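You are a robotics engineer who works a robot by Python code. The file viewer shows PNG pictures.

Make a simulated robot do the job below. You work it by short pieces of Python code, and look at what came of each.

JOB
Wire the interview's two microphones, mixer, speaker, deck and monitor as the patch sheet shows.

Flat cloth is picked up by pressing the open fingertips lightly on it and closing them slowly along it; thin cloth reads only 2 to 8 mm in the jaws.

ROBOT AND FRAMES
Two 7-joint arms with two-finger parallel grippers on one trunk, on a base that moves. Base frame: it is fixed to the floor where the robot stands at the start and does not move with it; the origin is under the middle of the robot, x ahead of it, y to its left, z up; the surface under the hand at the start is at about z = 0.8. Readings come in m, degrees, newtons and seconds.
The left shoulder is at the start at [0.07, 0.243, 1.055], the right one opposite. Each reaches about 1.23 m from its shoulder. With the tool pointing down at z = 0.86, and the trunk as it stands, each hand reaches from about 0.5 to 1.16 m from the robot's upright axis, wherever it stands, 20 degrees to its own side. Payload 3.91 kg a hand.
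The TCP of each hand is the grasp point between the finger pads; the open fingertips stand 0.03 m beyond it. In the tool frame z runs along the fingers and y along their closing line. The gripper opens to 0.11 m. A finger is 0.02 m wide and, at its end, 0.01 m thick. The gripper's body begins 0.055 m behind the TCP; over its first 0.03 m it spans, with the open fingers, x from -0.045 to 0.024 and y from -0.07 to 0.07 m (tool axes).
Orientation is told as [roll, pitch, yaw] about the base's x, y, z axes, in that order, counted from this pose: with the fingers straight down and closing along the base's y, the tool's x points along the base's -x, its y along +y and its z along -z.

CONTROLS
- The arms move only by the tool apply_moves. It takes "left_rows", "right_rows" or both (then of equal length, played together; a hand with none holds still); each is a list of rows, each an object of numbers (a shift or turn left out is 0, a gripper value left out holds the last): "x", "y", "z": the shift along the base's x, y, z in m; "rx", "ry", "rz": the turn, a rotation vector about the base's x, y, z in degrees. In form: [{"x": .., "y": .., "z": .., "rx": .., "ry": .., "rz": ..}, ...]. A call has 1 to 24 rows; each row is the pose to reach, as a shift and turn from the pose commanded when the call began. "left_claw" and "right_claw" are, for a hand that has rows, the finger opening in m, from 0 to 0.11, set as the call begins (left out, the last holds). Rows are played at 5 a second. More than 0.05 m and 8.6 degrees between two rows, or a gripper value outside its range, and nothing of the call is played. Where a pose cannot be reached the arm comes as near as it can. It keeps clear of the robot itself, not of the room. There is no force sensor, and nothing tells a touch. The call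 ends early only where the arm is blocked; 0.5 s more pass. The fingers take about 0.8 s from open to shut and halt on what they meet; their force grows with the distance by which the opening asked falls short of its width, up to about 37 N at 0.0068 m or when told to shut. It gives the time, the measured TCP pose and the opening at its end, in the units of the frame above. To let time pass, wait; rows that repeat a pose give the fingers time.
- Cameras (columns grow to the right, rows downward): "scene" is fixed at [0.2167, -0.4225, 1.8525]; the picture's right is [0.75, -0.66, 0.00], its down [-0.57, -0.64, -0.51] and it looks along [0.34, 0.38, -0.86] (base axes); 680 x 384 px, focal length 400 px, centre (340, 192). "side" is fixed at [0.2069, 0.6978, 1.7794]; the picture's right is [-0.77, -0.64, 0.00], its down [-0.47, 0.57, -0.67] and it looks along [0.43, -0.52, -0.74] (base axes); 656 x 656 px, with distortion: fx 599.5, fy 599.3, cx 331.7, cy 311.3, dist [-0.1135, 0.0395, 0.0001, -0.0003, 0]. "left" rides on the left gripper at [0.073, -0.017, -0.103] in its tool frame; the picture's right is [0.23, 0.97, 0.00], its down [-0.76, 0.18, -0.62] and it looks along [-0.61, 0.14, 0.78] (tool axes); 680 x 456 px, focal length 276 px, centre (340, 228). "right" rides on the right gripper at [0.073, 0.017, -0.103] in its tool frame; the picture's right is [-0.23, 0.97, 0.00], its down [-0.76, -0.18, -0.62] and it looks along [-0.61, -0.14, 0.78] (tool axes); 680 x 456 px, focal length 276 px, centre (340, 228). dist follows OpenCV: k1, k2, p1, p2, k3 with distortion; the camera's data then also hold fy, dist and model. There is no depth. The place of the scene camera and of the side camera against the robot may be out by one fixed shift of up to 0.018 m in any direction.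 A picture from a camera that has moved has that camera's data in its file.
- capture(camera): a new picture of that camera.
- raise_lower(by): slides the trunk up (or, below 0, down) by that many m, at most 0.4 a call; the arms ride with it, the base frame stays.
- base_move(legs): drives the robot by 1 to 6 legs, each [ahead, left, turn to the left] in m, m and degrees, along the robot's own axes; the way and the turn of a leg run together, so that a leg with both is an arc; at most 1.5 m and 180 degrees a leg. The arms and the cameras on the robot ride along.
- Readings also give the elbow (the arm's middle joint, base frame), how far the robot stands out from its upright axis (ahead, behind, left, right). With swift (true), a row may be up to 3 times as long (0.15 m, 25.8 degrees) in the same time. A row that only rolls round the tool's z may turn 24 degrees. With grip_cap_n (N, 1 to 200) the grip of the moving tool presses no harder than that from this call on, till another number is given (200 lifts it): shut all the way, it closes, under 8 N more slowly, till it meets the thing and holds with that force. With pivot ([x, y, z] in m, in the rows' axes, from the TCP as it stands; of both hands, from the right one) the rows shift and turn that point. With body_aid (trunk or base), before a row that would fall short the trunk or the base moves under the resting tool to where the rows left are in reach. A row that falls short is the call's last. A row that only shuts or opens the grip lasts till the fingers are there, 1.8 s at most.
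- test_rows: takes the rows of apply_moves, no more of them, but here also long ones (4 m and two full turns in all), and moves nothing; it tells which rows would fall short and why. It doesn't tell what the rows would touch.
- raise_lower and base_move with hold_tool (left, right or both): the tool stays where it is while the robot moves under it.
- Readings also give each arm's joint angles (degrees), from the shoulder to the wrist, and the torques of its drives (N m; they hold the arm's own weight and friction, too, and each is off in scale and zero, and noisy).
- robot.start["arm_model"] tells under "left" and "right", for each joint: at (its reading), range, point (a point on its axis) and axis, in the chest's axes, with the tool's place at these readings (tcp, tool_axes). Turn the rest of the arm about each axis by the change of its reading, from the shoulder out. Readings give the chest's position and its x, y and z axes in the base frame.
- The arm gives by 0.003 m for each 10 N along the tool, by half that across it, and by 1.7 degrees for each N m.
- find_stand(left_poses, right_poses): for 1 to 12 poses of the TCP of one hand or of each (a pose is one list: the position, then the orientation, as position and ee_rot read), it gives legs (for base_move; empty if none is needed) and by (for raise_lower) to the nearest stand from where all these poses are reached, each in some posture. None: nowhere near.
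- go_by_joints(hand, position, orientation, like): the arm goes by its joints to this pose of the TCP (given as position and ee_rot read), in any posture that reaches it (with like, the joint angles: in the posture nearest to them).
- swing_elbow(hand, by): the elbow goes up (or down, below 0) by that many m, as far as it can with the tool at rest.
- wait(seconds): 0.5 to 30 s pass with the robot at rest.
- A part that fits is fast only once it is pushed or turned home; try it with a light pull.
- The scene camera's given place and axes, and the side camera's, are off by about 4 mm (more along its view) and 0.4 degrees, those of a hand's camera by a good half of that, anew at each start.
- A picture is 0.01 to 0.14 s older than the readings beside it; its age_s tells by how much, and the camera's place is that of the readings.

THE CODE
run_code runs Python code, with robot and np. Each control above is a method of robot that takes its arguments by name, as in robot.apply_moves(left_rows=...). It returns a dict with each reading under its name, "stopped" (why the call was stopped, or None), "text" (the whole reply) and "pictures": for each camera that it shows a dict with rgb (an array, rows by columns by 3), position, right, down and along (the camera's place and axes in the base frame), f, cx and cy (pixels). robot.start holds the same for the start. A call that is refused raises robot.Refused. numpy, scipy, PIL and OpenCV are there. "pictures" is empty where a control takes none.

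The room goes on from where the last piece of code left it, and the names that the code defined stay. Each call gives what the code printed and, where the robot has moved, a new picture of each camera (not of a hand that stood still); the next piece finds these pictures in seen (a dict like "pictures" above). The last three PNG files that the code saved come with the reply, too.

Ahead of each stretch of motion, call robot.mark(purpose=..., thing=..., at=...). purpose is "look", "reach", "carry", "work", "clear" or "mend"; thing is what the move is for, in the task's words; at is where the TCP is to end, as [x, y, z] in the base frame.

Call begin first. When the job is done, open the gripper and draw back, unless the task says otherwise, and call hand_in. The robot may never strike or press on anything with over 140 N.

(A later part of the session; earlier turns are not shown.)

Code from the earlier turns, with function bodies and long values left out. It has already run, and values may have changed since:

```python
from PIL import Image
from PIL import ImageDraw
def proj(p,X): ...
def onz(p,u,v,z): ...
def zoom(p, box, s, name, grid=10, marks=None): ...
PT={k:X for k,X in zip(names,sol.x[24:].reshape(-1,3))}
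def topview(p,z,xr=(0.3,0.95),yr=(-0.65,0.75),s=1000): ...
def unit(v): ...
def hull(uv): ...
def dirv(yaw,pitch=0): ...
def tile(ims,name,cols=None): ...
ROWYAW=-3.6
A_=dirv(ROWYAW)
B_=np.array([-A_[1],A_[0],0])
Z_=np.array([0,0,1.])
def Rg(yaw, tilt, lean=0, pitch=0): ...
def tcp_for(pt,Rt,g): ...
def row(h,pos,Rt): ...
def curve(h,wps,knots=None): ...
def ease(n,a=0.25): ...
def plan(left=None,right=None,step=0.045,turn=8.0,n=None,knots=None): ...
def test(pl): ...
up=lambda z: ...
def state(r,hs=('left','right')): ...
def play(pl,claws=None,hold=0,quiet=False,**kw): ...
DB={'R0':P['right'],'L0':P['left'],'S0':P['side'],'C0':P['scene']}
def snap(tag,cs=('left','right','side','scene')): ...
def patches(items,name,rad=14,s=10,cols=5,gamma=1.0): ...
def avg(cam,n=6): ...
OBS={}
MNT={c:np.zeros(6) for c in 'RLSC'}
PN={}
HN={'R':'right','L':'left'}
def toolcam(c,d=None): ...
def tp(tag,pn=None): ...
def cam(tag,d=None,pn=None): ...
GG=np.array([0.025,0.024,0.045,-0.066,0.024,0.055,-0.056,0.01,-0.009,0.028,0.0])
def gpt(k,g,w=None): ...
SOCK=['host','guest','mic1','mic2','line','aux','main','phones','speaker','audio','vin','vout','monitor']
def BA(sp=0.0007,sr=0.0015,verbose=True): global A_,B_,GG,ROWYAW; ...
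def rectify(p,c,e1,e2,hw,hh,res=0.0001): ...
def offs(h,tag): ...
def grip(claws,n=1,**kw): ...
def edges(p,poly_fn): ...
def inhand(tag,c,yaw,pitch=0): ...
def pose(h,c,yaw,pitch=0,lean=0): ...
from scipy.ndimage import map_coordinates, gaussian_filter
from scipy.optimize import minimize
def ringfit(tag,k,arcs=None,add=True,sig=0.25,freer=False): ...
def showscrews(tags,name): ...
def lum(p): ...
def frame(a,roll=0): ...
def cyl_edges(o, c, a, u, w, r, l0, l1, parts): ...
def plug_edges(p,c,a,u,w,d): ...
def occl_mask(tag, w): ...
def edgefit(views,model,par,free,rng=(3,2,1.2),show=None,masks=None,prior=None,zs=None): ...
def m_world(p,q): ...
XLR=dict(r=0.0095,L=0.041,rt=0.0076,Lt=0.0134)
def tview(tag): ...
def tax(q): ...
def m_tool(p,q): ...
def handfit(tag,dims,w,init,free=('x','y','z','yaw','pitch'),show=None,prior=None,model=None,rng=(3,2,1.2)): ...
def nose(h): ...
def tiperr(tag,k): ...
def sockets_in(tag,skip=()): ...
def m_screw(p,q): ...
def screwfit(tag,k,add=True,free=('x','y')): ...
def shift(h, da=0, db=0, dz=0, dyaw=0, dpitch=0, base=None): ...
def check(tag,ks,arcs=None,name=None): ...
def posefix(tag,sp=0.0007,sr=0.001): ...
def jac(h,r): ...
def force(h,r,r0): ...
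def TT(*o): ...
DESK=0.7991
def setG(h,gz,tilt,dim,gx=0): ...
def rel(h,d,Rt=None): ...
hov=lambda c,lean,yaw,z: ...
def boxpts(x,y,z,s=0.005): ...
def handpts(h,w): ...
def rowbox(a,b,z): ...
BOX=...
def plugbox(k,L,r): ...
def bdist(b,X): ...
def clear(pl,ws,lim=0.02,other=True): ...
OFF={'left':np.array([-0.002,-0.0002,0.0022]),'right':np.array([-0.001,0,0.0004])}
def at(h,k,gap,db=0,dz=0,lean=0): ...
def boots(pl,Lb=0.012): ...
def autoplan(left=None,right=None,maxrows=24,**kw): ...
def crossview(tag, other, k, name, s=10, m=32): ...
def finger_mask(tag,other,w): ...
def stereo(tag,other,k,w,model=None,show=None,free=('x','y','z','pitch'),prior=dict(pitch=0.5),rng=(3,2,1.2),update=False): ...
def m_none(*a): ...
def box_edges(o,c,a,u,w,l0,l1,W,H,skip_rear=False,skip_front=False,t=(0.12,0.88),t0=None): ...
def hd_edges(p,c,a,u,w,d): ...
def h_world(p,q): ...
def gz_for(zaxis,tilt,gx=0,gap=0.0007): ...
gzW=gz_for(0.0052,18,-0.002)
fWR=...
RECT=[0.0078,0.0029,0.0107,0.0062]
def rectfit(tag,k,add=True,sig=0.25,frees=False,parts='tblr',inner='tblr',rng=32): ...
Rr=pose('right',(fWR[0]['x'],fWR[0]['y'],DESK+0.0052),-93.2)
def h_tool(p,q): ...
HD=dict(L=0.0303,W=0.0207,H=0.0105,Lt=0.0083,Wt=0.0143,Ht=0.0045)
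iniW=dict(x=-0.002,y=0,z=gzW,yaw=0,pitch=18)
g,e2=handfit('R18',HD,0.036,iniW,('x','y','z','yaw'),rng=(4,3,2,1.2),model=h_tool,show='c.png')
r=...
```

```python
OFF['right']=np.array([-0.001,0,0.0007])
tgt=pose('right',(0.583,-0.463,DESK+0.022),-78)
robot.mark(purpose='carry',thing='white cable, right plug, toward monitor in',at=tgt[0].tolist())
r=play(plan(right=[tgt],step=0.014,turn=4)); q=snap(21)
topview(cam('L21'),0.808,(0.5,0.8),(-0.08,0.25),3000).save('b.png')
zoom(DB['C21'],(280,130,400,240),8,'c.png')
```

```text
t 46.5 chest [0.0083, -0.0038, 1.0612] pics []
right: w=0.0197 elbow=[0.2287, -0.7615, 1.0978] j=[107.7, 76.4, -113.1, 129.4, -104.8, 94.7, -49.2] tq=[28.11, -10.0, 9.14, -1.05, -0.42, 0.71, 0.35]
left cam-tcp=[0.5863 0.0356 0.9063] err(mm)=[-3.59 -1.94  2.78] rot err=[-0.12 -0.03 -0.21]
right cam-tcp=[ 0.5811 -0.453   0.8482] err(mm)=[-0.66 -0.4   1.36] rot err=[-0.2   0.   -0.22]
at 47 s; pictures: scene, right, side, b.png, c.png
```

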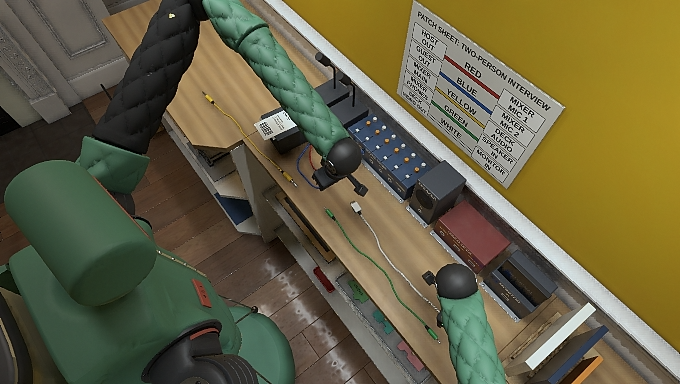

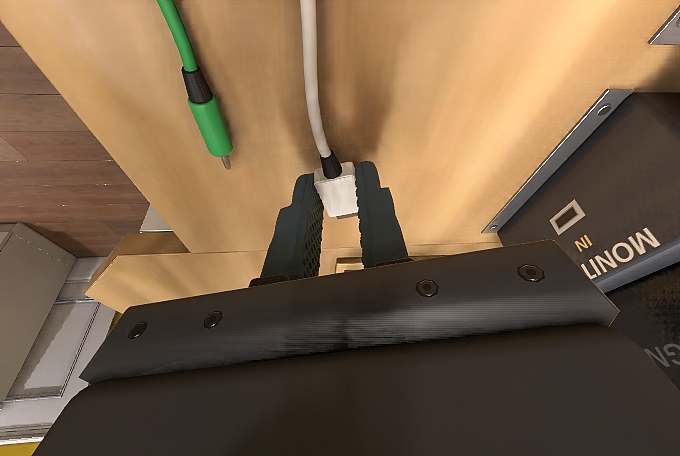

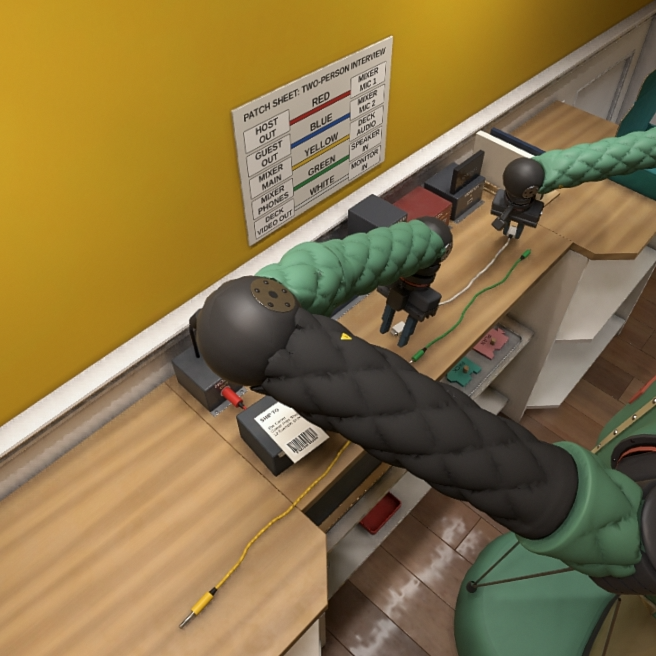

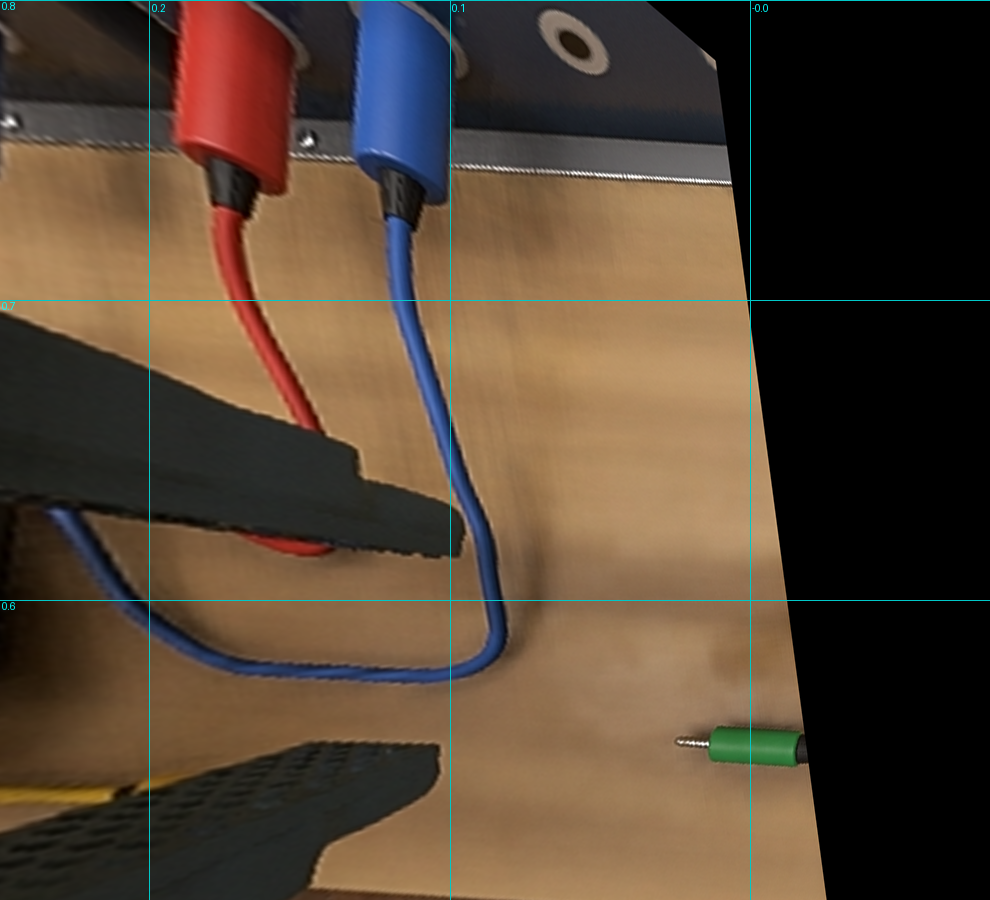

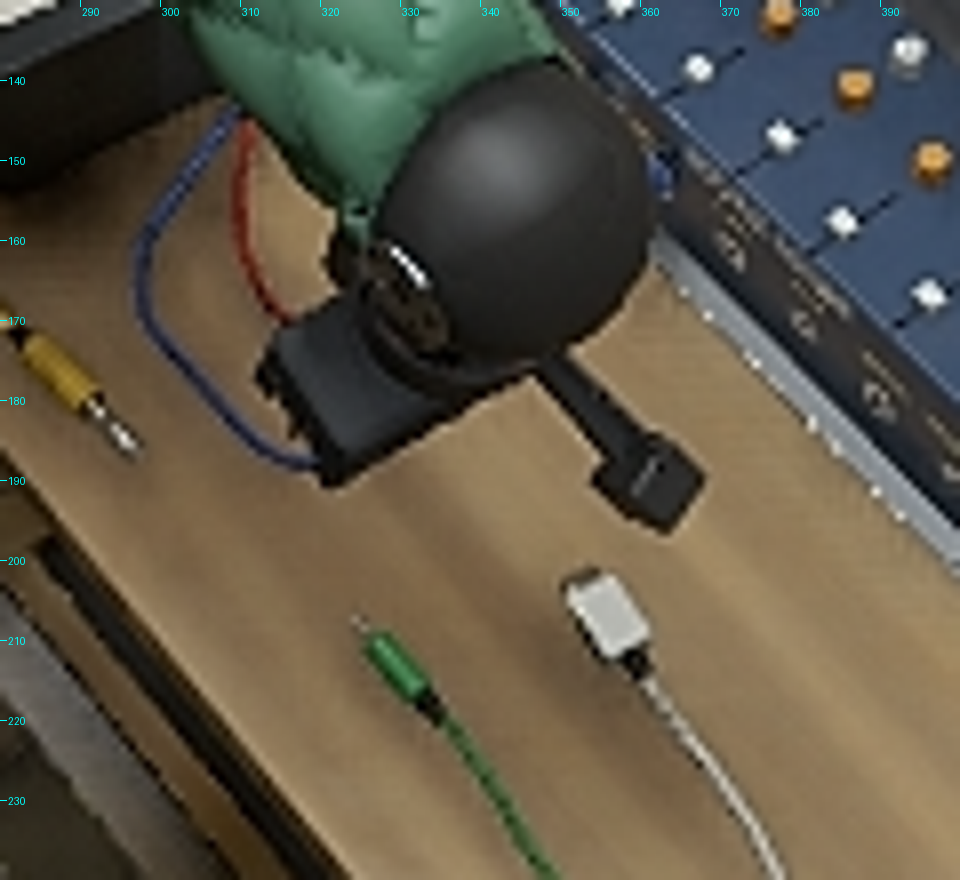

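```python
c0=onz(cam('C21'),355.7,206.8,DESK+0.0105); b0=onz(cam('C21'),359.4,213,DESK+0.007); print(c0,b0,np.degrees(np.arctan2(*(c0-b0)[1::-1])))
fWL=edgefit([cam('C21')],h_world,dict(x=c0[0],y=c0[1],z=DESK+0.0052,yaw=80,pitch=0,**HD),('x','y','yaw'),rng=(2,1.2),show='a.png',zs=12); print(fWL)
WLc=np.array([fWL[0]['x'],fWL[0]['y'],DESK+0.0052]); yw=fWL[0]['yaw']
OFF['left']=np.array([-0.003,-0.001,0.0025])
pl=plan(left=[pose('left',WLc+up(0.045),yw)],step=0.03)
print(robot.test_rows(left_rows=[row('left',*pl['left'][-1]),row('left',*pose('left',WLc,yw+3))])['text']); clear(pl,dict(left=0.036,right=0.02))
rectfit('R20','monitor'); im=rectfit('R21','monitor')[0]; im.save('b.png'); showscrews(['R20','R21'],'c.png')
robot.mark(purpose='reach',thing='white cable, left plug',at=pose('left',WLc,yw)[0].tolist())
r=play(pl); q=snap(22)
fWL=edgefit([cam('L22')],h_world,dict(x=WLc[0],y=WLc[1],z=WLc[2],yaw=yw,pitch=0,**HD),('x','y','yaw','L','W','Lt'),rng=(6,4,3,2,1.2),show='a.png',zs=8); print(fWL)
```

```text
[ 0.6231 -0.0388  0.8096] [ 0.6186 -0.06    0.8061] 78.1250088855503
({'x': 0.62411, 'y': -0.04025, 'z': 0.8043, 'yaw': 79.59123, 'pitch': 0.0, 'L': 0.0303, 'W': 0.0207, 'H': 0.0105, 'Lt': 0.0083, 'Wt': 0.0143, 'Ht': 0.0045}, 0.18)
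every row is in reach
clearances mm (row): {}
t 48.5 chest [0.0088, -0.0041, 1.0596] pics []
left: w=0.0362 elbow=[0.5608, 0.3474, 1.2675] j=[115.0, 14.7, -116.0, 113.0, 102.7, -81.7, 169.5] tq=[45.99, 1.86, 16.26, -2.51, -0.42, -0.49, -0.48]
left cam-tcp=[ 0.6229 -0.0509  0.8744] err(mm)=[-2.28 -1.14  1.23] rot err=[ 0.19  0.2  -0.21]
right cam-tcp=[ 0.5805 -0.4535  0.8482] err(mm)=[-1.29 -0.92  1.38] rot err=[-0.21 -0.02 -0.31]
({'x': 0.62217, 'y': -0.03896, 'z': 0.8043, 'yaw': 77.45873, 'pitch': 0.0, 'L': 0.0306, 'W': 0.02067, 'H': 0.0105, 'Lt': 0.00272, 'Wt': 0.0143, 'Ht': 0.0045}, 0.17)
at 49 s; pictures: scene, left, side, b.png, c.png, a.png
```

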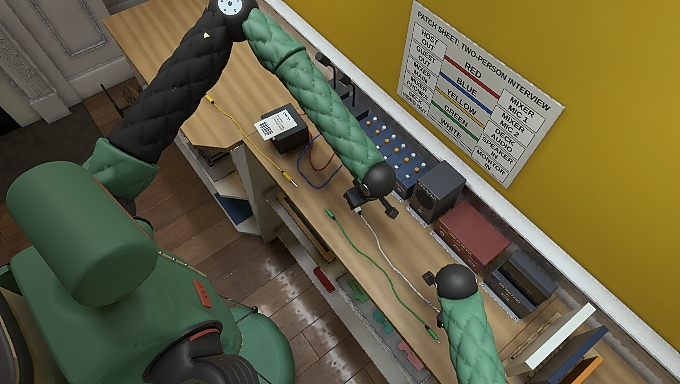

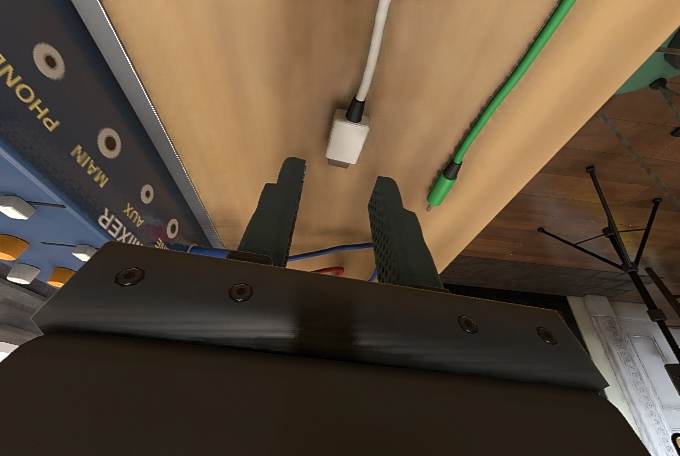

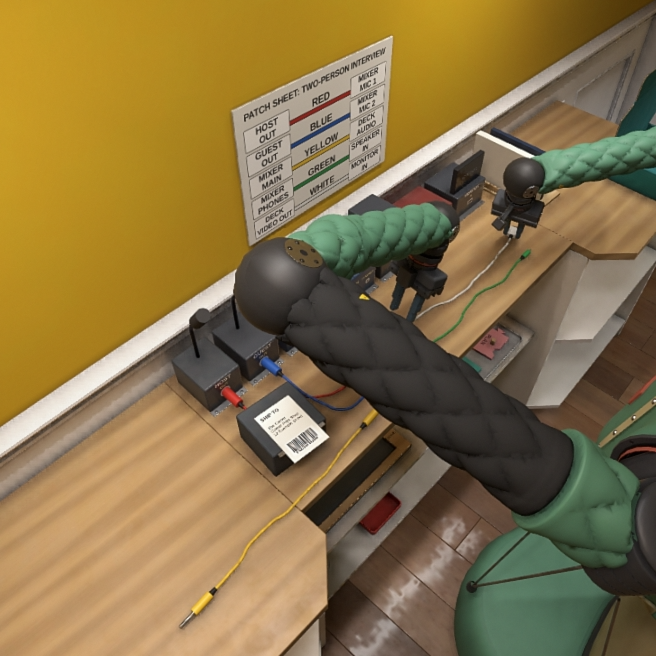

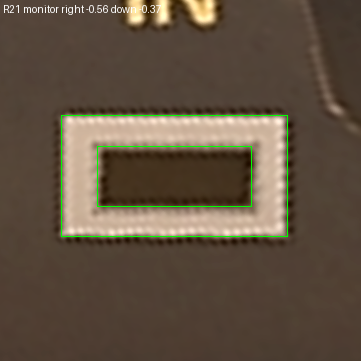

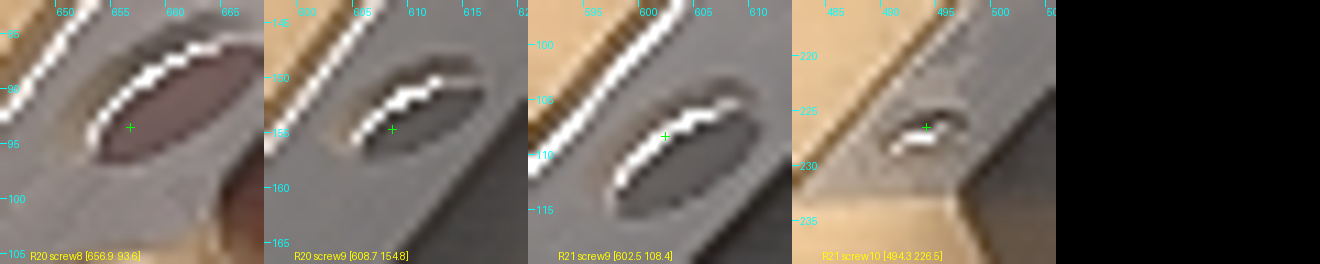

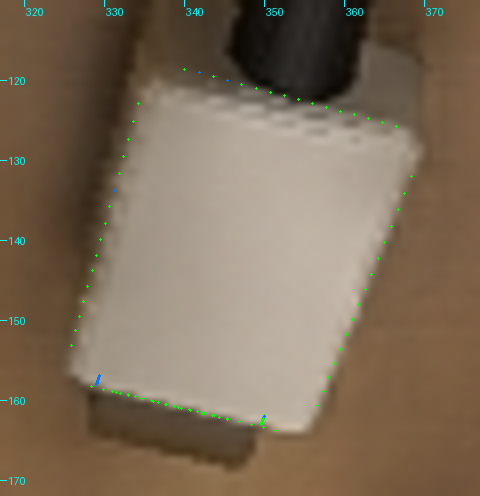

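```python
OBS[('R20','screw9')]=(610,152.7,0.6); OBS[('R21','screw9')]=(603.5,109.4,0.6); OBS[('R21','screw10')]=(494,227.3,0.6)
ims=[ringfit('L22',k,sig=0.25)[0] for k in('phones','main','aux')]; posefix('L22')
fWL=edgefit([cam('L22')],h_world,dict(x=0.6222,y=-0.0388,z=WLc[2],yaw=77.5,pitch=0,**HD),('x','y','yaw'),rng=(2,1.2)); print(fWL)
OFF['left']=offs('left','L22'); print(OFF)
Lg=pose('left',(fWL[0]['x'],fWL[0]['y'],DESK+0.0052),fWL[0]['yaw'])
r=play(plan(left=[Lg],step=0.02)); q=snap(23,('left',))
g,e2=handfit('L23',HD,0.036,iniW,('x','y','yaw'),rng=(4,3,2,1.2),model=h_tool,show='a.png'); print(g,e2)
if abs(g['y'])<0.002:
    r=grip(dict(left=0.0)); q=snap(24,('left',))
    ims=[ringfit(t,k,sig=0.25)[0] for t in('L23','L24') for k in('phones','main')]; tile(ims,'b.png')
BA()
```

```text
L22 pose fix [ 0.68 -1.49 -0.4  -0.18  0.05 -0.2 ] rms 0.24
({'x': 0.62284, 'y': -0.04056, 'z': 0.8043, 'yaw': 77.8622, 'pitch': 0.0, 'L': 0.0303, 'W': 0.0207, 'H': 0.0105, 'Lt': 0.0083, 'Wt': 0.0143, 'Ht': 0.0045}, 0.18)
{'left': array([-0.0016, -0.0026,  0.0008]), 'right': array([-0.001 ,  0.    ,  0.0007])}
t 49.6 chest [0.0088, -0.0042, 1.0597] pics []
left: w=0.0362 elbow=[0.5701, 0.3416, 1.2446] j=[112.2, 14.1, -117.8, 113.6, 98.7, -79.6, 170.4] tq=[46.35, 0.17, 17.49, -2.5, -0.29, -0.41, -0.31]
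left cam-tcp=[ 0.619  -0.0488  0.8321] err(mm)=[-3.2  -0.45  2.26] rot err=[ 0.   -0.12  0.07]
{'x': -0.00067, 'y': -0.0011, 'z': 0.0284, 'yaw': 0.71317, 'pitch': 18.0, 'L': 0.0303, 'W': 0.0207, 'H': 0.0105, 'Lt': 0.0083, 'Wt': 0.0143, 'Ht': 0.0045} 0.28
t 50.1 chest [0.0087, -0.0041, 1.0596] pics []
left: w=0.02 elbow=[0.5699, 0.3429, 1.2458] j=[112.2, 14.1, -117.8, 113.5, 98.8, -79.7, 170.3] tq=[47.18, 1.87, 16.88, -1.83, -0.45, -0.31, -0.41]
left cam-tcp=[ 0.6191 -0.0491  0.8322] err(mm)=[-3.1  -0.73  2.32] rot err=[ 0.1  -0.02  0.06]
R [ 0.96  0.65  0.4  -1.49 -4.97  0.03] sd [0.37 0.15 0.96 0.71 1.63 0.82]
L [-0.85  1.12  2.93  0.18 -1.42 -0.28] sd [0.36 0.15 0.96 0.8  1.64 0.94]
S [-8.69 -4.61 -4.19  1.33 -3.35  2.88] sd [5.29 2.19 4.68 2.5  4.96 1.69]
C [-3.44 -5.97 -3.71 -3.46 -1.25  3.23] sd [5.43 4.6  5.01 4.06 4.93 2.47]
grip [ 23.7969  25.2381  46.0217 -64.4625  23.3008  55.0994 -55.8527   9.7473  -9.3668  29.6651   0.9558] yaw -3.6504283123837835
L14 [-0.4  -0.34 -0.67  0.11  0.13 -0.08]
L22 [ 0.8   0.05 -0.26 -1.89  0.12  1.21]
L23 [ 0.22 -1.58 -2.86  4.5   0.61 -2.62]
L24 [ 0.21 -1.58 -2.86  4.4   0.61 -2.59]
L4 [ 0.18 -0.32 -0.02 -0.17 -0.06  0.28]
L5 [ 0.38  0.36  0.26 -0.37  0.09  0.61]
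L6 [-0.04  0.37 -0.39  0.22  0.06  0.03]
L7 [ 0.76  0.22  0.6  -0.24 -0.12  0.33]
L8 [ 0.76  0.19  0.63 -0.25 -0.12  0.33]
L9 [ 0.7   0.29  0.49 -0.19 -0.11  0.32]
R0 [-0.39  1.14 -0.44 -0.14  0.67 -0.31]
R1 [-0.35  0.01 -0.02  0.01  0.15  0.07]
R10 [-0.38  0.62 -0.15  0.16  0.15  0.13]
R11 [-0.34 -0.46 -0.03 -0.04  0.05  0.04]
R13 [ 0.02  0.02 -0.62  0.08  0.28 -0.13]
R14 [-0.73  1.54 -0.24  0.09  0.11  1.12]
R15 [ 0.2   1.15  0.23 -0.48 -0.01 -0.21]
R16 [ 0.3  -0.22  0.31 -0.65 -0.02  0.66]
R17 [ 0.35  0.07  0.74 -0.13 -0.48 -0.09]
R18 [ 0.3   0.23  0.01 -0.   -0.    0.28]
R2 [-0.42 -1.24  0.37 -0.07 -0.04 -0.16]
R20 [-0.39 -0.62  0.6  -0.3  -0.37 -0.58]
R21 [ 0.04  0.43 -0.25  0.21  0.09  0.32]
R3 [-0.5  -0.83  0.62  0.06 -0.17 -0.16]
R4 [ 0.51  1.58  0.86  0.54 -0.05  0.47]
R5 [-0.81  0.34  0.2  -0.55  0.26  0.28]
R6 [-0.15 -0.28  0.46  0.47 -0.09  0.25]
R7 [-0.01 -0.5  -0.06 -1.05  0.07  0.44]
R8 [ 0.07 -0.45 -0.02 -1.15  0.06  0.31]
R9 [-0.18  0.43  0.34 -0.68  0.03 -0.09]
{'GR': 0.71, 'FR0': 0.85, 'FR1': 0.62, 'GL': 1.0, 'FL0': 0.59, 'FL1': 0.61, 'C0': 1.52, 'L0': 0.41, 'L13': 0.31, 'L14': 0.18, 'L22': 1.03, 'L23': 14.17, 'L24': 13.64, 'L4': 0.36, 'L5': 0.37, 'L6': 0.07, 'L7': 0.13, 'L8': 0.13, 'L9': 0.12, 'R0': 0.51, 'R1': 0.18, 'R10': 0.21, 'R11': 0.19, 'R13': 0.42, 'R14': 0.36, 'R15': 0.46, 'R16': 0.53, 'R17': 0.17, 'R18': 0.06, 'R2': 0.27, 'R20': 0.15, 'R21': 0.36, 'R3': 0.33, 'R4': 0.38, 'R5': 0.32, 'R6': 0.27, 'R7': 0.3, 'R8': 0.38, 'R9': 0.27, 'S0': 0.66, 'S1': 0.51}
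host [0.776  0.3218 0.8323] 0.754 0.3705
guest [0.7695 0.222  0.8323] 0.7538 0.2706
mic1 [0.7641 0.1342 0.8321] 0.754 0.1826
mic2 [0.761  0.0864 0.8322] 0.7539 0.1347
line [0.758  0.0393 0.8323] 0.754 0.0875
aux [ 0.7552 -0.0035  0.8323] 0.7539 0.0446
main [ 0.7524 -0.0465  0.8323] 0.7539 0.0015
phones [ 0.7497 -0.0892  0.8325] 0.7538 -0.0413
speaker [ 0.7442 -0.177   0.8322] 0.7539 -0.1292
audio [ 0.7385 -0.267   0.8323] 0.754 -0.2194
vin [ 0.7349 -0.3218  0.8321] 0.7539 -0.2744
vout [ 0.7315 -0.3768  0.8321] 0.754 -0.3295
monitor [ 0.7242 -0.4912  0.8324] 0.754 -0.4441
screw2 [0.7593 0.1527 0.8027] 0.748 0.2007
at 50 s; pictures: scene, left, side, a.png, b.png
```

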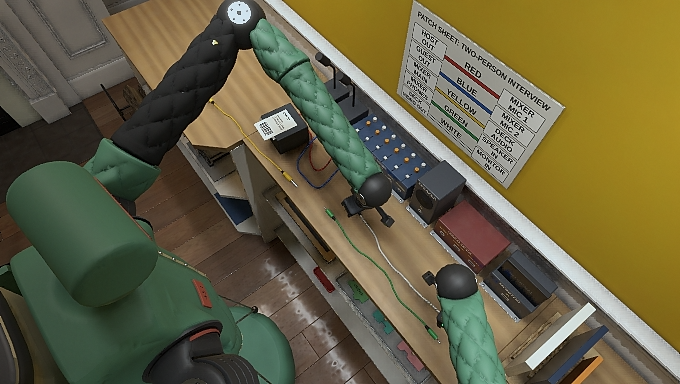

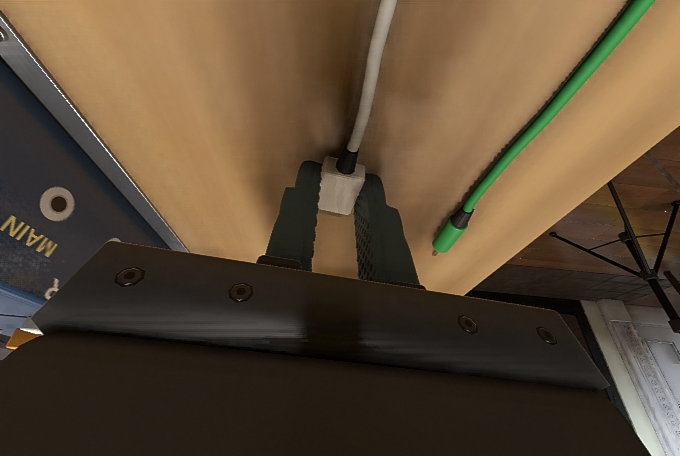

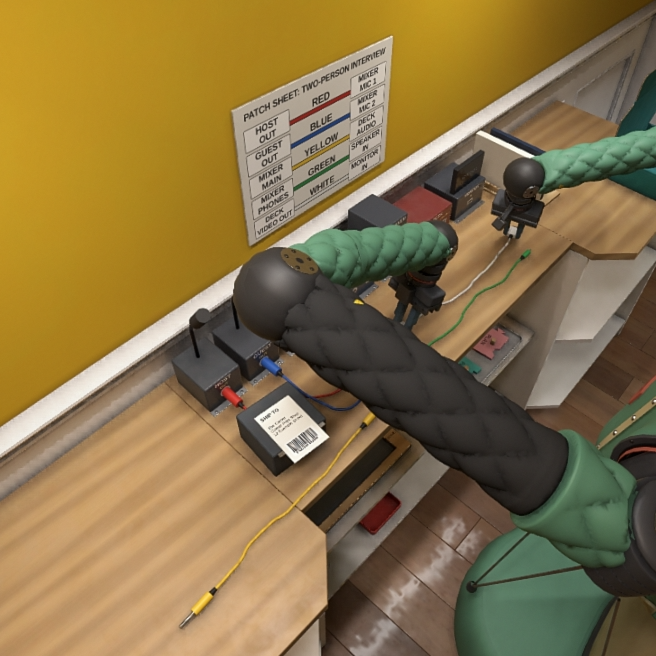

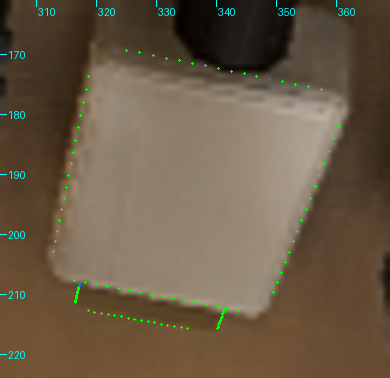

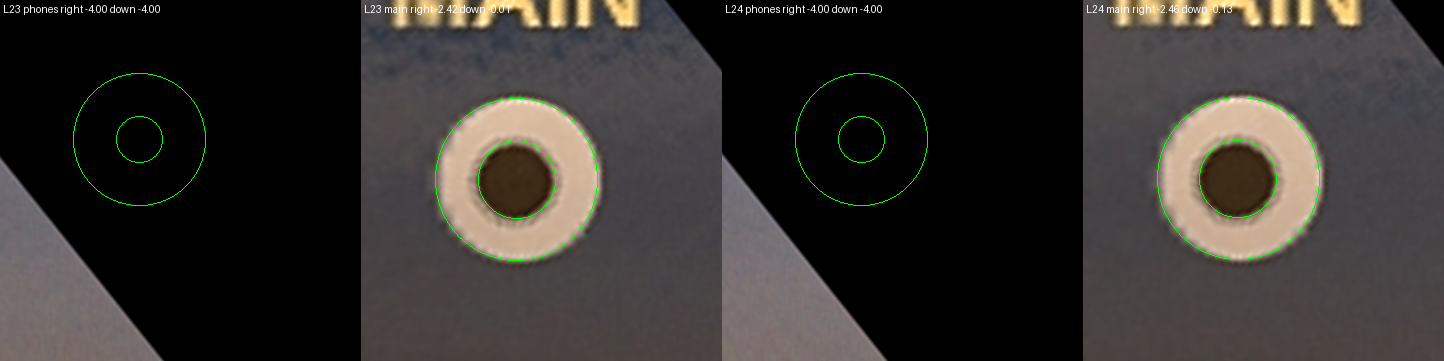

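```python
del OBS[('L23','phones')],OBS[('L24','phones')]; PN['L23']=np.zeros(6); PN['L24']=np.zeros(6)
BA(verbose=False); print({c:np.round(MNT[c]*1e3,2) for c in 'RL'},ROWYAW,GG*1e3)
for k in SOCK+['screw2']: print(k,PT[k],round(PT[k]@A_,4),round(PT[k]@B_,4))
for t in('L22','L23','L24','R17','R18','R20','R21'): print(t,np.round(PN[t]*1e3,2))
fX=edgefit([cam(t) for t in('R0','L0','R1','R2')],m_world,dict(x=0.7096,y=0.112,z=0.8088,yaw=-93.7,pitch=0,**XLR),('x','y','z','yaw','r','L')); print(fX)
# white plug in each hand: height from the desk at the moment of the grasp
def hd_inhand(tag,w,zc,show=None):
    t,Rt=tp(tag); g=np.array([-0.002,0,0.0284])
    for it in range(2):
        f,e=handfit(tag,HD,w,dict(x=g[0],y=0,z=g[2],yaw=0,pitch=18),('x',),model=h_tool,show=show)
        g=np.array([f['x'],0,f['z']]); d=g-toolcam(tag[0])['position']; d[1]=0; g=g+d*(zc-(t+Rt@g)[2])/(Rt@d)[2]
    return g
for t in('R18','R19','L23','L24'): print(t,hd_inhand(t,0.036 if t in('R18','L23') else 0.02,PT['vout'][2]-0.0322+0.0052,show=t+'.png'))
```

```text
{'R': array([ 0.31,  0.59, -0.06, -1.99, -1.35,  0.17]), 'L': array([-1.56,  1.12,  2.43,  0.21,  3.27, -0.89])} -3.65370618638027 [ 23.4026  25.1778  45.9071 -64.8255  22.9515  54.9511 -56.2468   9.6477  -9.4051  29.4078   0.931 ]
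host [0.7762 0.3219 0.8322] 0.7541 0.3707
guest [0.7697 0.222  0.8322] 0.754 0.2706
mic1 [0.7642 0.1341 0.8321] 0.7541 0.1825
mic2 [0.7611 0.0863 0.8321] 0.7541 0.1346
line [0.7581 0.0392 0.8321] 0.7541 0.0874
aux [ 0.7554 -0.0037  0.8321] 0.7541 0.0445
main [ 0.7526 -0.0466  0.8322] 0.754 0.0015
phones [ 0.7498 -0.0896  0.8321] 0.754 -0.0416
speaker [ 0.7443 -0.1772  0.8321] 0.7541 -0.1294
audio [ 0.7386 -0.2672  0.8321] 0.7541 -0.2196
vin [ 0.7351 -0.3221  0.8321] 0.7541 -0.2746
vout [ 0.7316 -0.3772  0.832 ] 0.7541 -0.3298
monitor [ 0.7243 -0.4916  0.8322] 0.7541 -0.4444
screw2 [0.7593 0.1526 0.8026] 0.7481 0.2007
L22 [ 0.38 -0.53 -0.16 -0.38  0.04 -0.13]
L23 [ 0.4  -0.7  -0.15 -0.    0.09 -0.39]
L24 [ 0.38 -0.75 -0.25 -0.    0.15 -0.41]
R17 [ 0.24  0.03  0.7  -0.42 -0.42 -0.03]
R18 [ 0.29  0.27 -0.1   0.03  0.07  0.3 ]
R20 [-0.47 -0.61  0.53 -0.35 -0.28 -0.54]
R21 [-0.11  0.37 -0.38  0.07  0.2   0.36]
({'x': 0.7091, 'y': 0.11167, 'z': 0.80907, 'yaw': -93.60462, 'pitch': 0.0, 'r': 0.00946, 'L': 0.04081, 'rt': 0.0076, 'Lt': 0.0134}, 0.2)
R18 [-0.0024  0.      0.0284]
R19 [-0.0041  0.      0.0297]
L23 [-0.0005  0.      0.0285]
L24 [-0.001   0.      0.0286]
at 50 s; pictures: R19.png, L23.png, L24.png
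```

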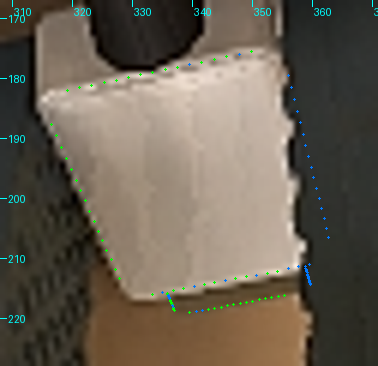

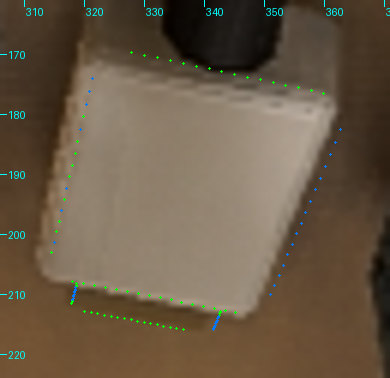

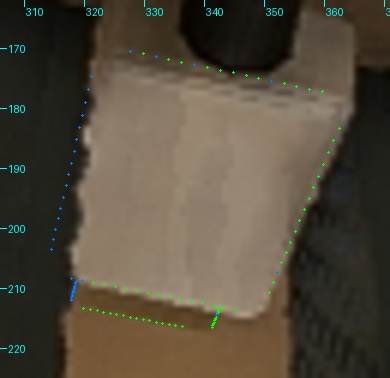

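```python
DESK=0.7997
G={'left':(np.array([-0.001,0,0.0286]),tax(dict(pitch=18,yaw=0))),'right':(np.array([-0.0033,0,0.0287]),tax(dict(pitch=18,yaw=0)))}; DIM={'left':HD,'right':HD}
OFF={'left':np.array([-0.0024,-0.0012,0.0018]),'right':np.array([-0.001,0,0.0007])}
Lp=at('left','vout',0.006); Rw=at('right','monitor',0.012,db=-0.026)
pl=autoplan(left=[pose('left',(0.63,-0.085,0.835),70),pose('left',(0.665,-0.26,0.85),25),at('left','vout',0.02,db=0.012,dz=0.003),Lp],
            right=[pose('right',(0.59,-0.467,0.828),-70),pose('right',(0.645,-0.50,0.836),-30),at('right','monitor',0.02,db=-0.026,dz=0.001),Rw],step=0.04,turn=7.5)
print(len(pl['left']),test(pl)); boots(pl,0.011); clear(pl,dict(left=0.02,right=0.02))
print(robot.test_rows(left_rows=[row('left',*pl['left'][8]),row('left',*at('left','vout',-0.014))],right_rows=[row('right',*pl['right'][8]),row('right',*Rw)])['text'])
```

```text
19 every row is in reach
boot to boot [0.371, 0.36, 0.344, 0.327, 0.308, 0.292, 0.277, 0.263, 0.25, 0.238, 0.225, 0.212, 0.201, 0.191, 0.179, 0.167, 0.156, 0.147, 0.142]
clearances mm (row): {'left finger desk': (np.float64(6.4), 0), 'right finger desk': (np.float64(18.3), 0), 'hands': (np.float64(20.8), 18), 'right body books': (np.float64(5.3), 17)}
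every row is in reach
at 50 s; pictures: scene, side
```

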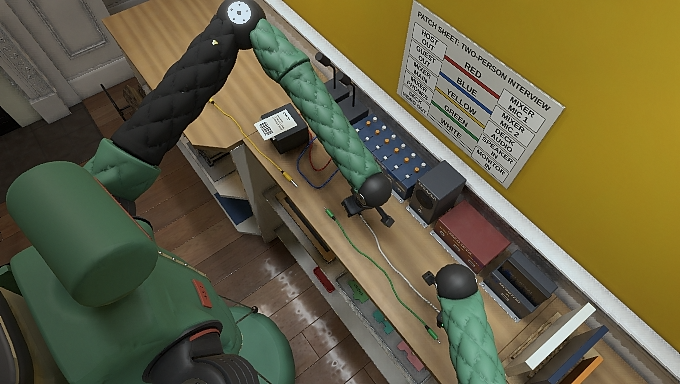

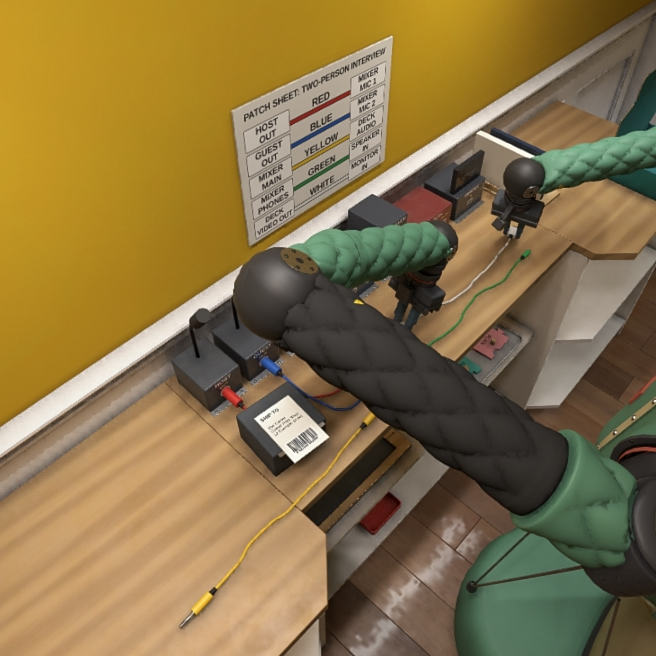

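```python
tile([zoom(DB['C22'],(490,285,620,384),6,'tmp.jpg'),zoom(DB['S0'],(465,120,570,225),6,'tmp.jpg')],'a.png')
```

```text
at 50 s; pictures: a.png
```

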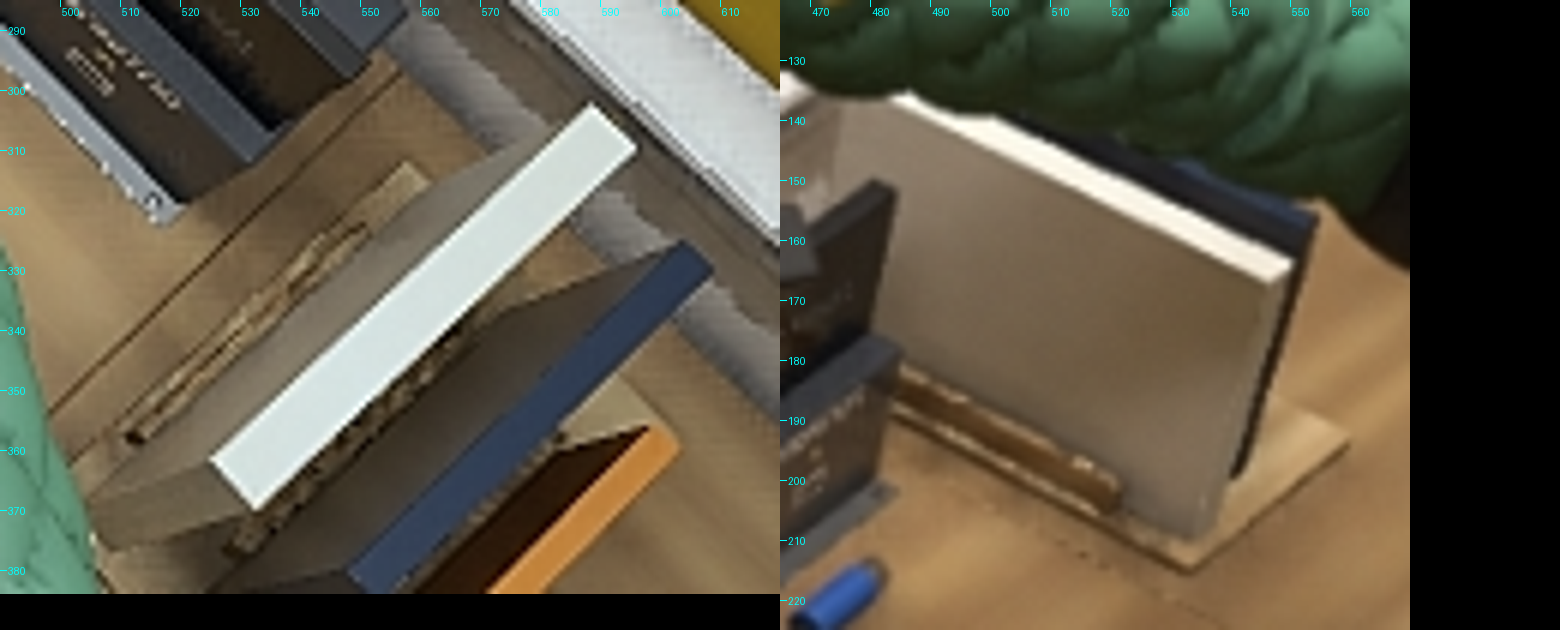

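```python
X,e=TT(('C22',524.8,361.3),('S0',546.3,167)); print(X,e,X@A_,X@B_); X2=onz(cam('C22'),588.3,302,X[2]); print(X2,X2@A_,X2@B_)
bb=max(X@B_,X2@B_); BOX['books']=rowbox((X@A_-0.01,0.87),(-0.8,bb+0.003),(0.8,X[2]+0.005)); clear(pl,dict(left=0.02,right=0.02),lim=0.04)
if bb<-0.55:
    robot.mark(purpose='carry',thing='white cable to deck video out and monitor in',at=Lp[0].tolist())
    r=play(pl); q=snap(25); r0=r
    tile([zoom(q['right'],(290,130,400,290),6,'tmp.jpg'),zoom(q['left'],(280,130,390,290),6,'tmp.jpg')],'a.png')
    showscrews(['R25','L25'],'b.png')
```

```text
[ 0.587  -0.5958  0.9452] [[-0.1, 0.1], [-0.1, -0.1]] 0.6237686458785279 -0.5571768456509218
[ 0.7995 -0.6166  0.9452] 0.8372117215991051 -0.5643575756288579
clearances mm (row): {'left finger desk': (np.float64(6.4), 0), 'right finger desk': (np.float64(18.3), 0), 'hands': (np.float64(20.8), 18), 'right body books': (np.float64(23.7), 17), 'left finger deck': (np.float64(21.1), 18), 'right finger deck': (np.float64(29.1), 18), 'left body screen': (np.float64(29.9), 18), 'right body screen': (np.float64(37.9), 18)}
t 54.7 chest [0.0088, -0.0072, 1.06] pics []
left: w=0.0199 elbow=[0.58, 0.1093, 1.1918] j=[105.8, -10.2, -107.9, 84.0, 89.0, -71.1, 91.6] tq=[47.76, 6.92, 17.78, -3.33, -0.25, -0.23, -0.52]
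right: w=0.0196 elbow=[0.1855, -0.7734, 1.0846] j=[109.7, 81.2, -112.8, 118.4, -101.8, 71.9, -137.1] tq=[28.7, -9.52, 11.68, -2.97, -0.31, 0.44, 0.53]
left cam-tcp=[ 0.6922 -0.3743  0.8602] err(mm)=[-2.62 -0.87  3.05] rot err=[ 0.12 -0.09  0.29]
right cam-tcp=[ 0.6749 -0.5148  0.8591] err(mm)=[-1.32 -0.29  1.31] rot err=[ 0.03 -0.1  -0.12]
at 55 s; pictures: scene, right, left, side, a.png, b.png
```

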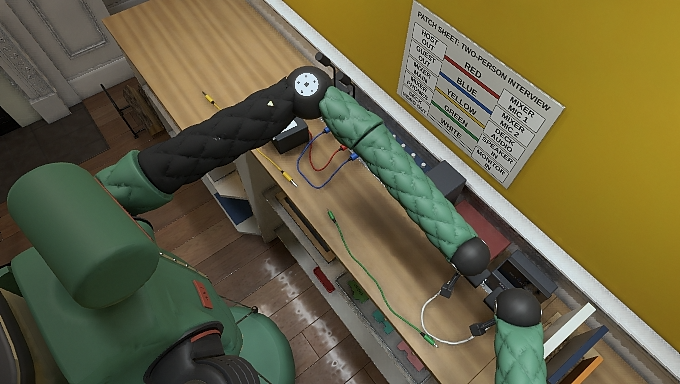

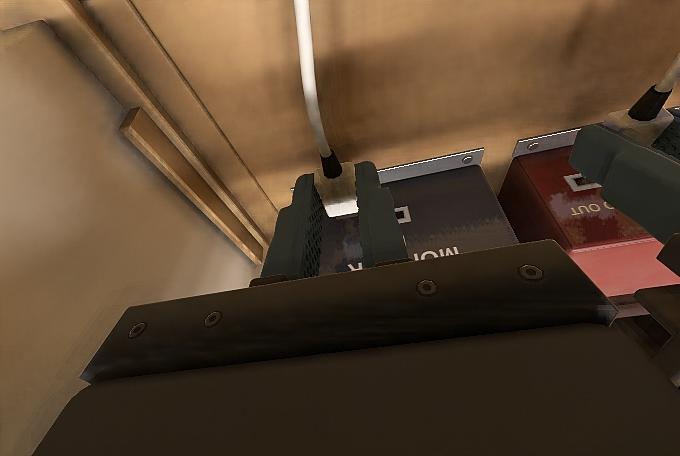

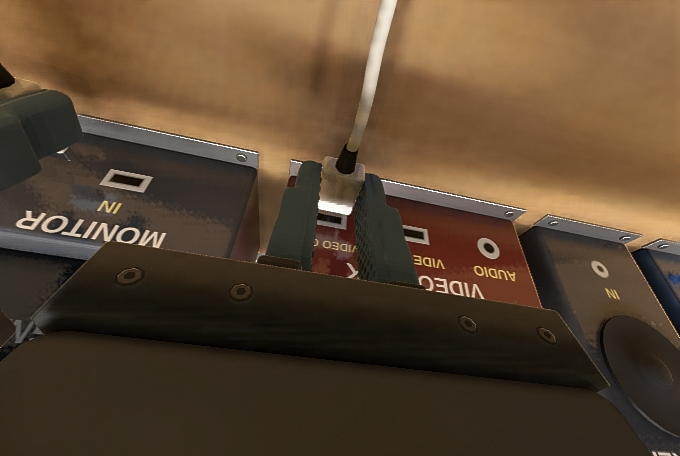

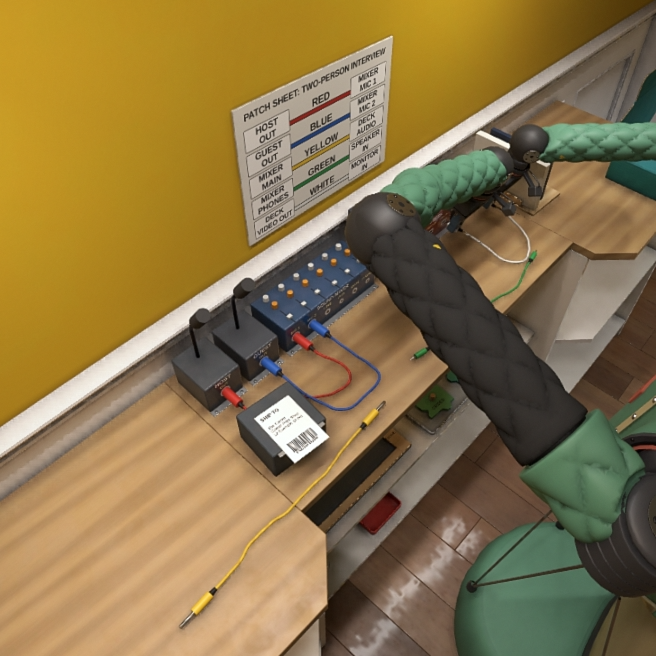

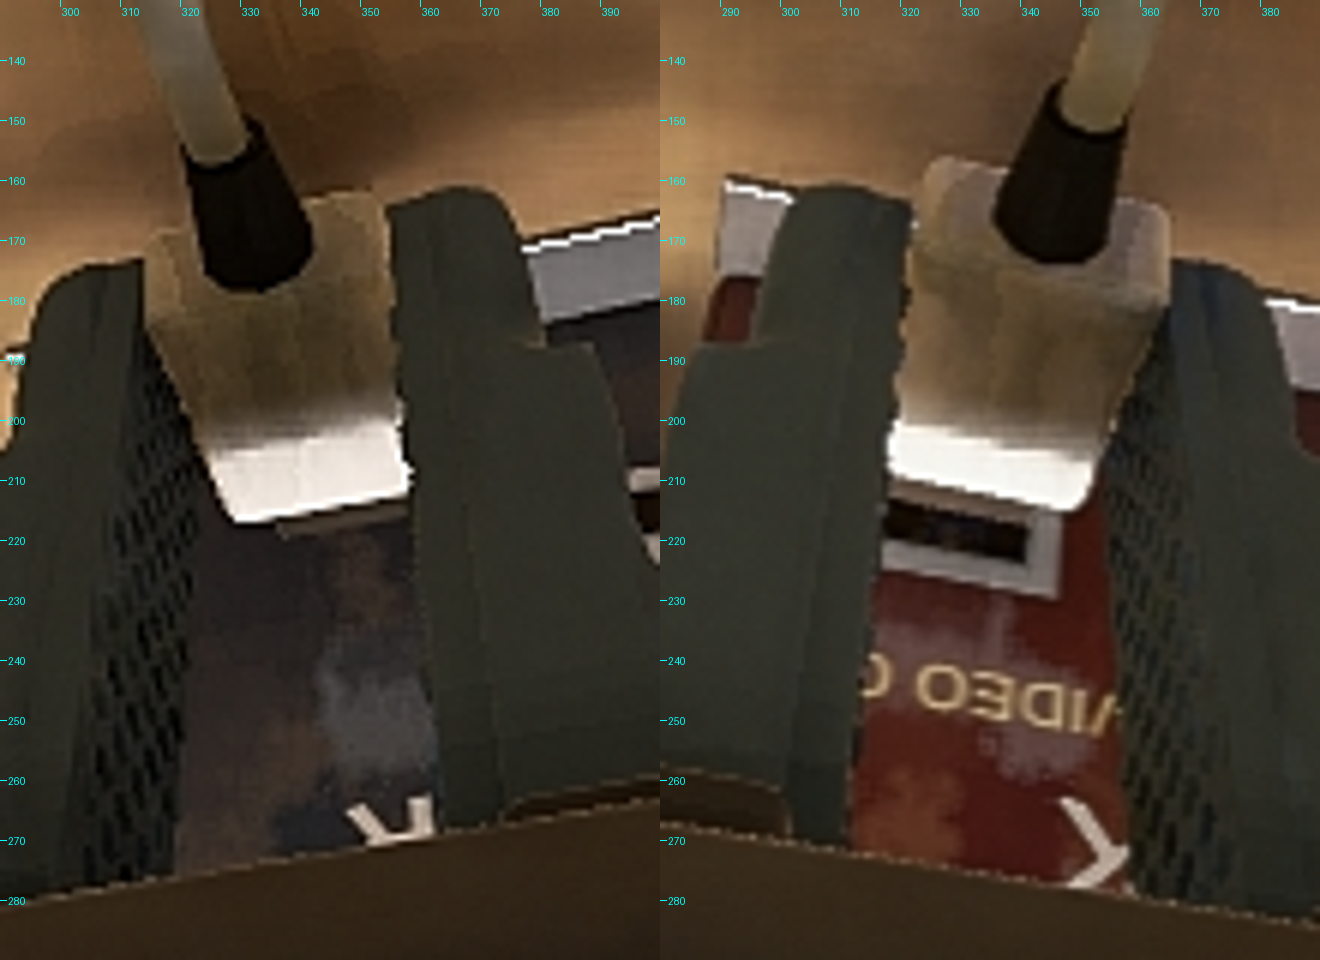

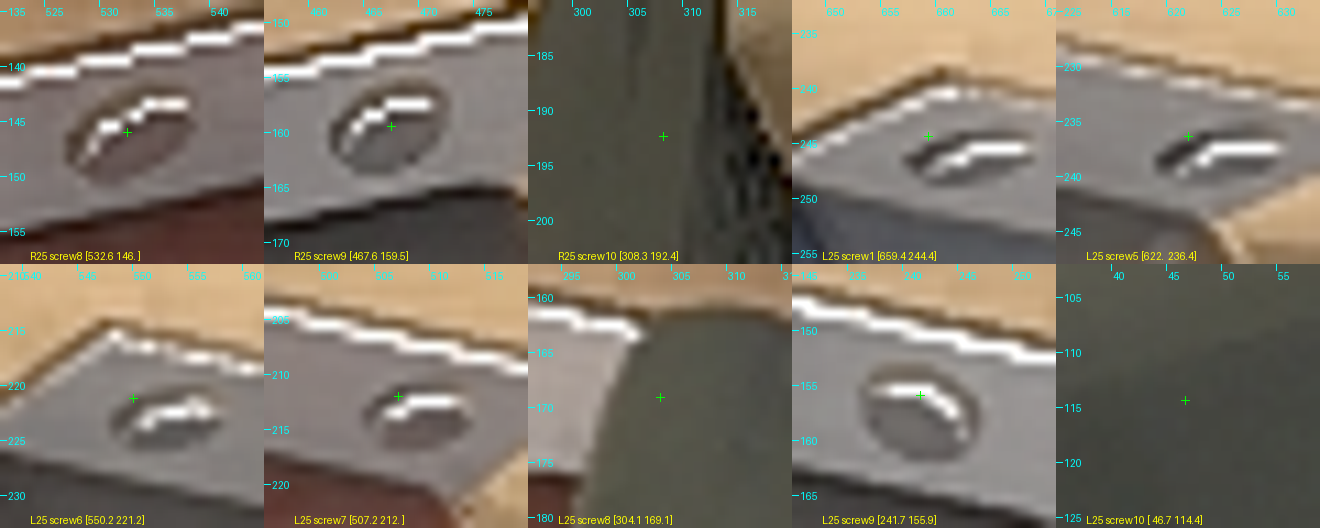

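```python
for k,v in {('R25','screw8'):(532.9,145.8),('R25','screw9'):(467.4,159.7),('L25','screw1'):(663,246.2),('L25','screw5'):(624.9,238.1),('L25','screw6'):(553.2,222.9),('L25','screw7'):(508.8,213.8),('L25','screw9'):(241.7,157.5)}.items(): OBS[k]=(*v,0.4)
ims=check('L25',['audio','speaker'])+[rectfit('L25','monitor',sig=0.2)[0],rectfit('L25','vout',parts='tl',inner='tl',sig=0.3)[0],rectfit('R25','vout',parts='tbr',inner='tr',sig=0.35)[0],rectfit('L25','vin',parts='tbl',inner='tbl',sig=0.3)[0]]
tile(ims,'a.png',3)
BA(verbose=False); print({c:np.round(MNT[c]*1e3,2) for c in 'RL'},ROWYAW,PN['L25']*1e3,PN['R25']*1e3)
for k in SOCK[6:]: print(k,PT[k],round(PT[k]@A_,4),round(PT[k]@B_,4))
tiperr('L25','vout'); tiperr('R25','monitor')
def wire(tag,other,box,s):
    h=HN[other[0]]; t,Rt=tp(other); g,a=G[h]; c=t+Rt@g; aw=Rt@a; u=unit(-Rt[:,1]-aw*(-Rt[:,1]@aw)); u=u*np.sign(u@B_ if abs(u@B_)>0.5 else 1); w=np.cross(aw,u); d=DIM[h]; p=cam(tag)
    im=zoom(p,box,s,'tmp.jpg'); im=Image.fromarray((255*(np.array(im)/255.)**0.7).astype(np.uint8)); dr=ImageDraw.Draw(im)
    for l0,l1,W,H in((-d['L']/2,d['L']/2,d['W'],d['H']),(d['L']/2,d['L']/2+d['Lt'],d['Wt'],d['Ht'])):
        V={(i,j,k):tuple((proj(p,c+aw*(l0,l1)[i]+u*W*(j-.5)+w*H*(k-.5))-box[:2])*s) for i in(0,1) for j in(0,1) for k in(0,1)}
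        for a_ in V:
            for b_ in V:
                if a_<b_ and sum(x!=y for x,y in zip(a_,b_))==1: dr.line([V[a_],V[b_]],fill=(0,255,0))
    return im
tile([wire('R25','L25',(555,70,680,210),7),wire('L25','L25',(300,130,385,240),9)],'b.png')
tile([wire('L25','R25',(0,50,110,180),7),wire('R25','R25',(295,135,380,240),9)],'c.png')
```

```text
{'R': array([ 0.33,  0.63,  0.2 , -1.83, -1.66,  0.4 ]), 'L': array([-1.55,  1.14,  2.68,  0.36,  3.14, -0.61])} -3.6673562580294488 [ 0.3483 -0.709  -1.6082 -0.2312  0.2889 -0.7965] [ 0.1908  0.0149 -0.2498 -0.0474  0.0488 -0.2371]
main [ 0.7525 -0.0464  0.8321] 0.7539 0.0018
phones [ 0.7497 -0.0894  0.832 ] 0.7539 -0.0412
speaker [ 0.744  -0.1768  0.832 ] 0.7538 -0.1289
audio [ 0.7383 -0.2668  0.8321] 0.7538 -0.219
vin [ 0.7348 -0.3217  0.8322] 0.7538 -0.2741
vout [ 0.7312 -0.3766  0.8322] 0.7538 -0.3291
monitor [ 0.724  -0.4914  0.8322] 0.754 -0.4441
L25 vout: tip along -5.41 left -0.71 up -0.51 mm; axis yaw 0.25 pitch 0.06
R25 monitor: tip along -11.82 left -26.50 up 0.40 mm; axis yaw -0.12 pitch 0.09
at 55 s; pictures: a.png, b.png, c.png
```

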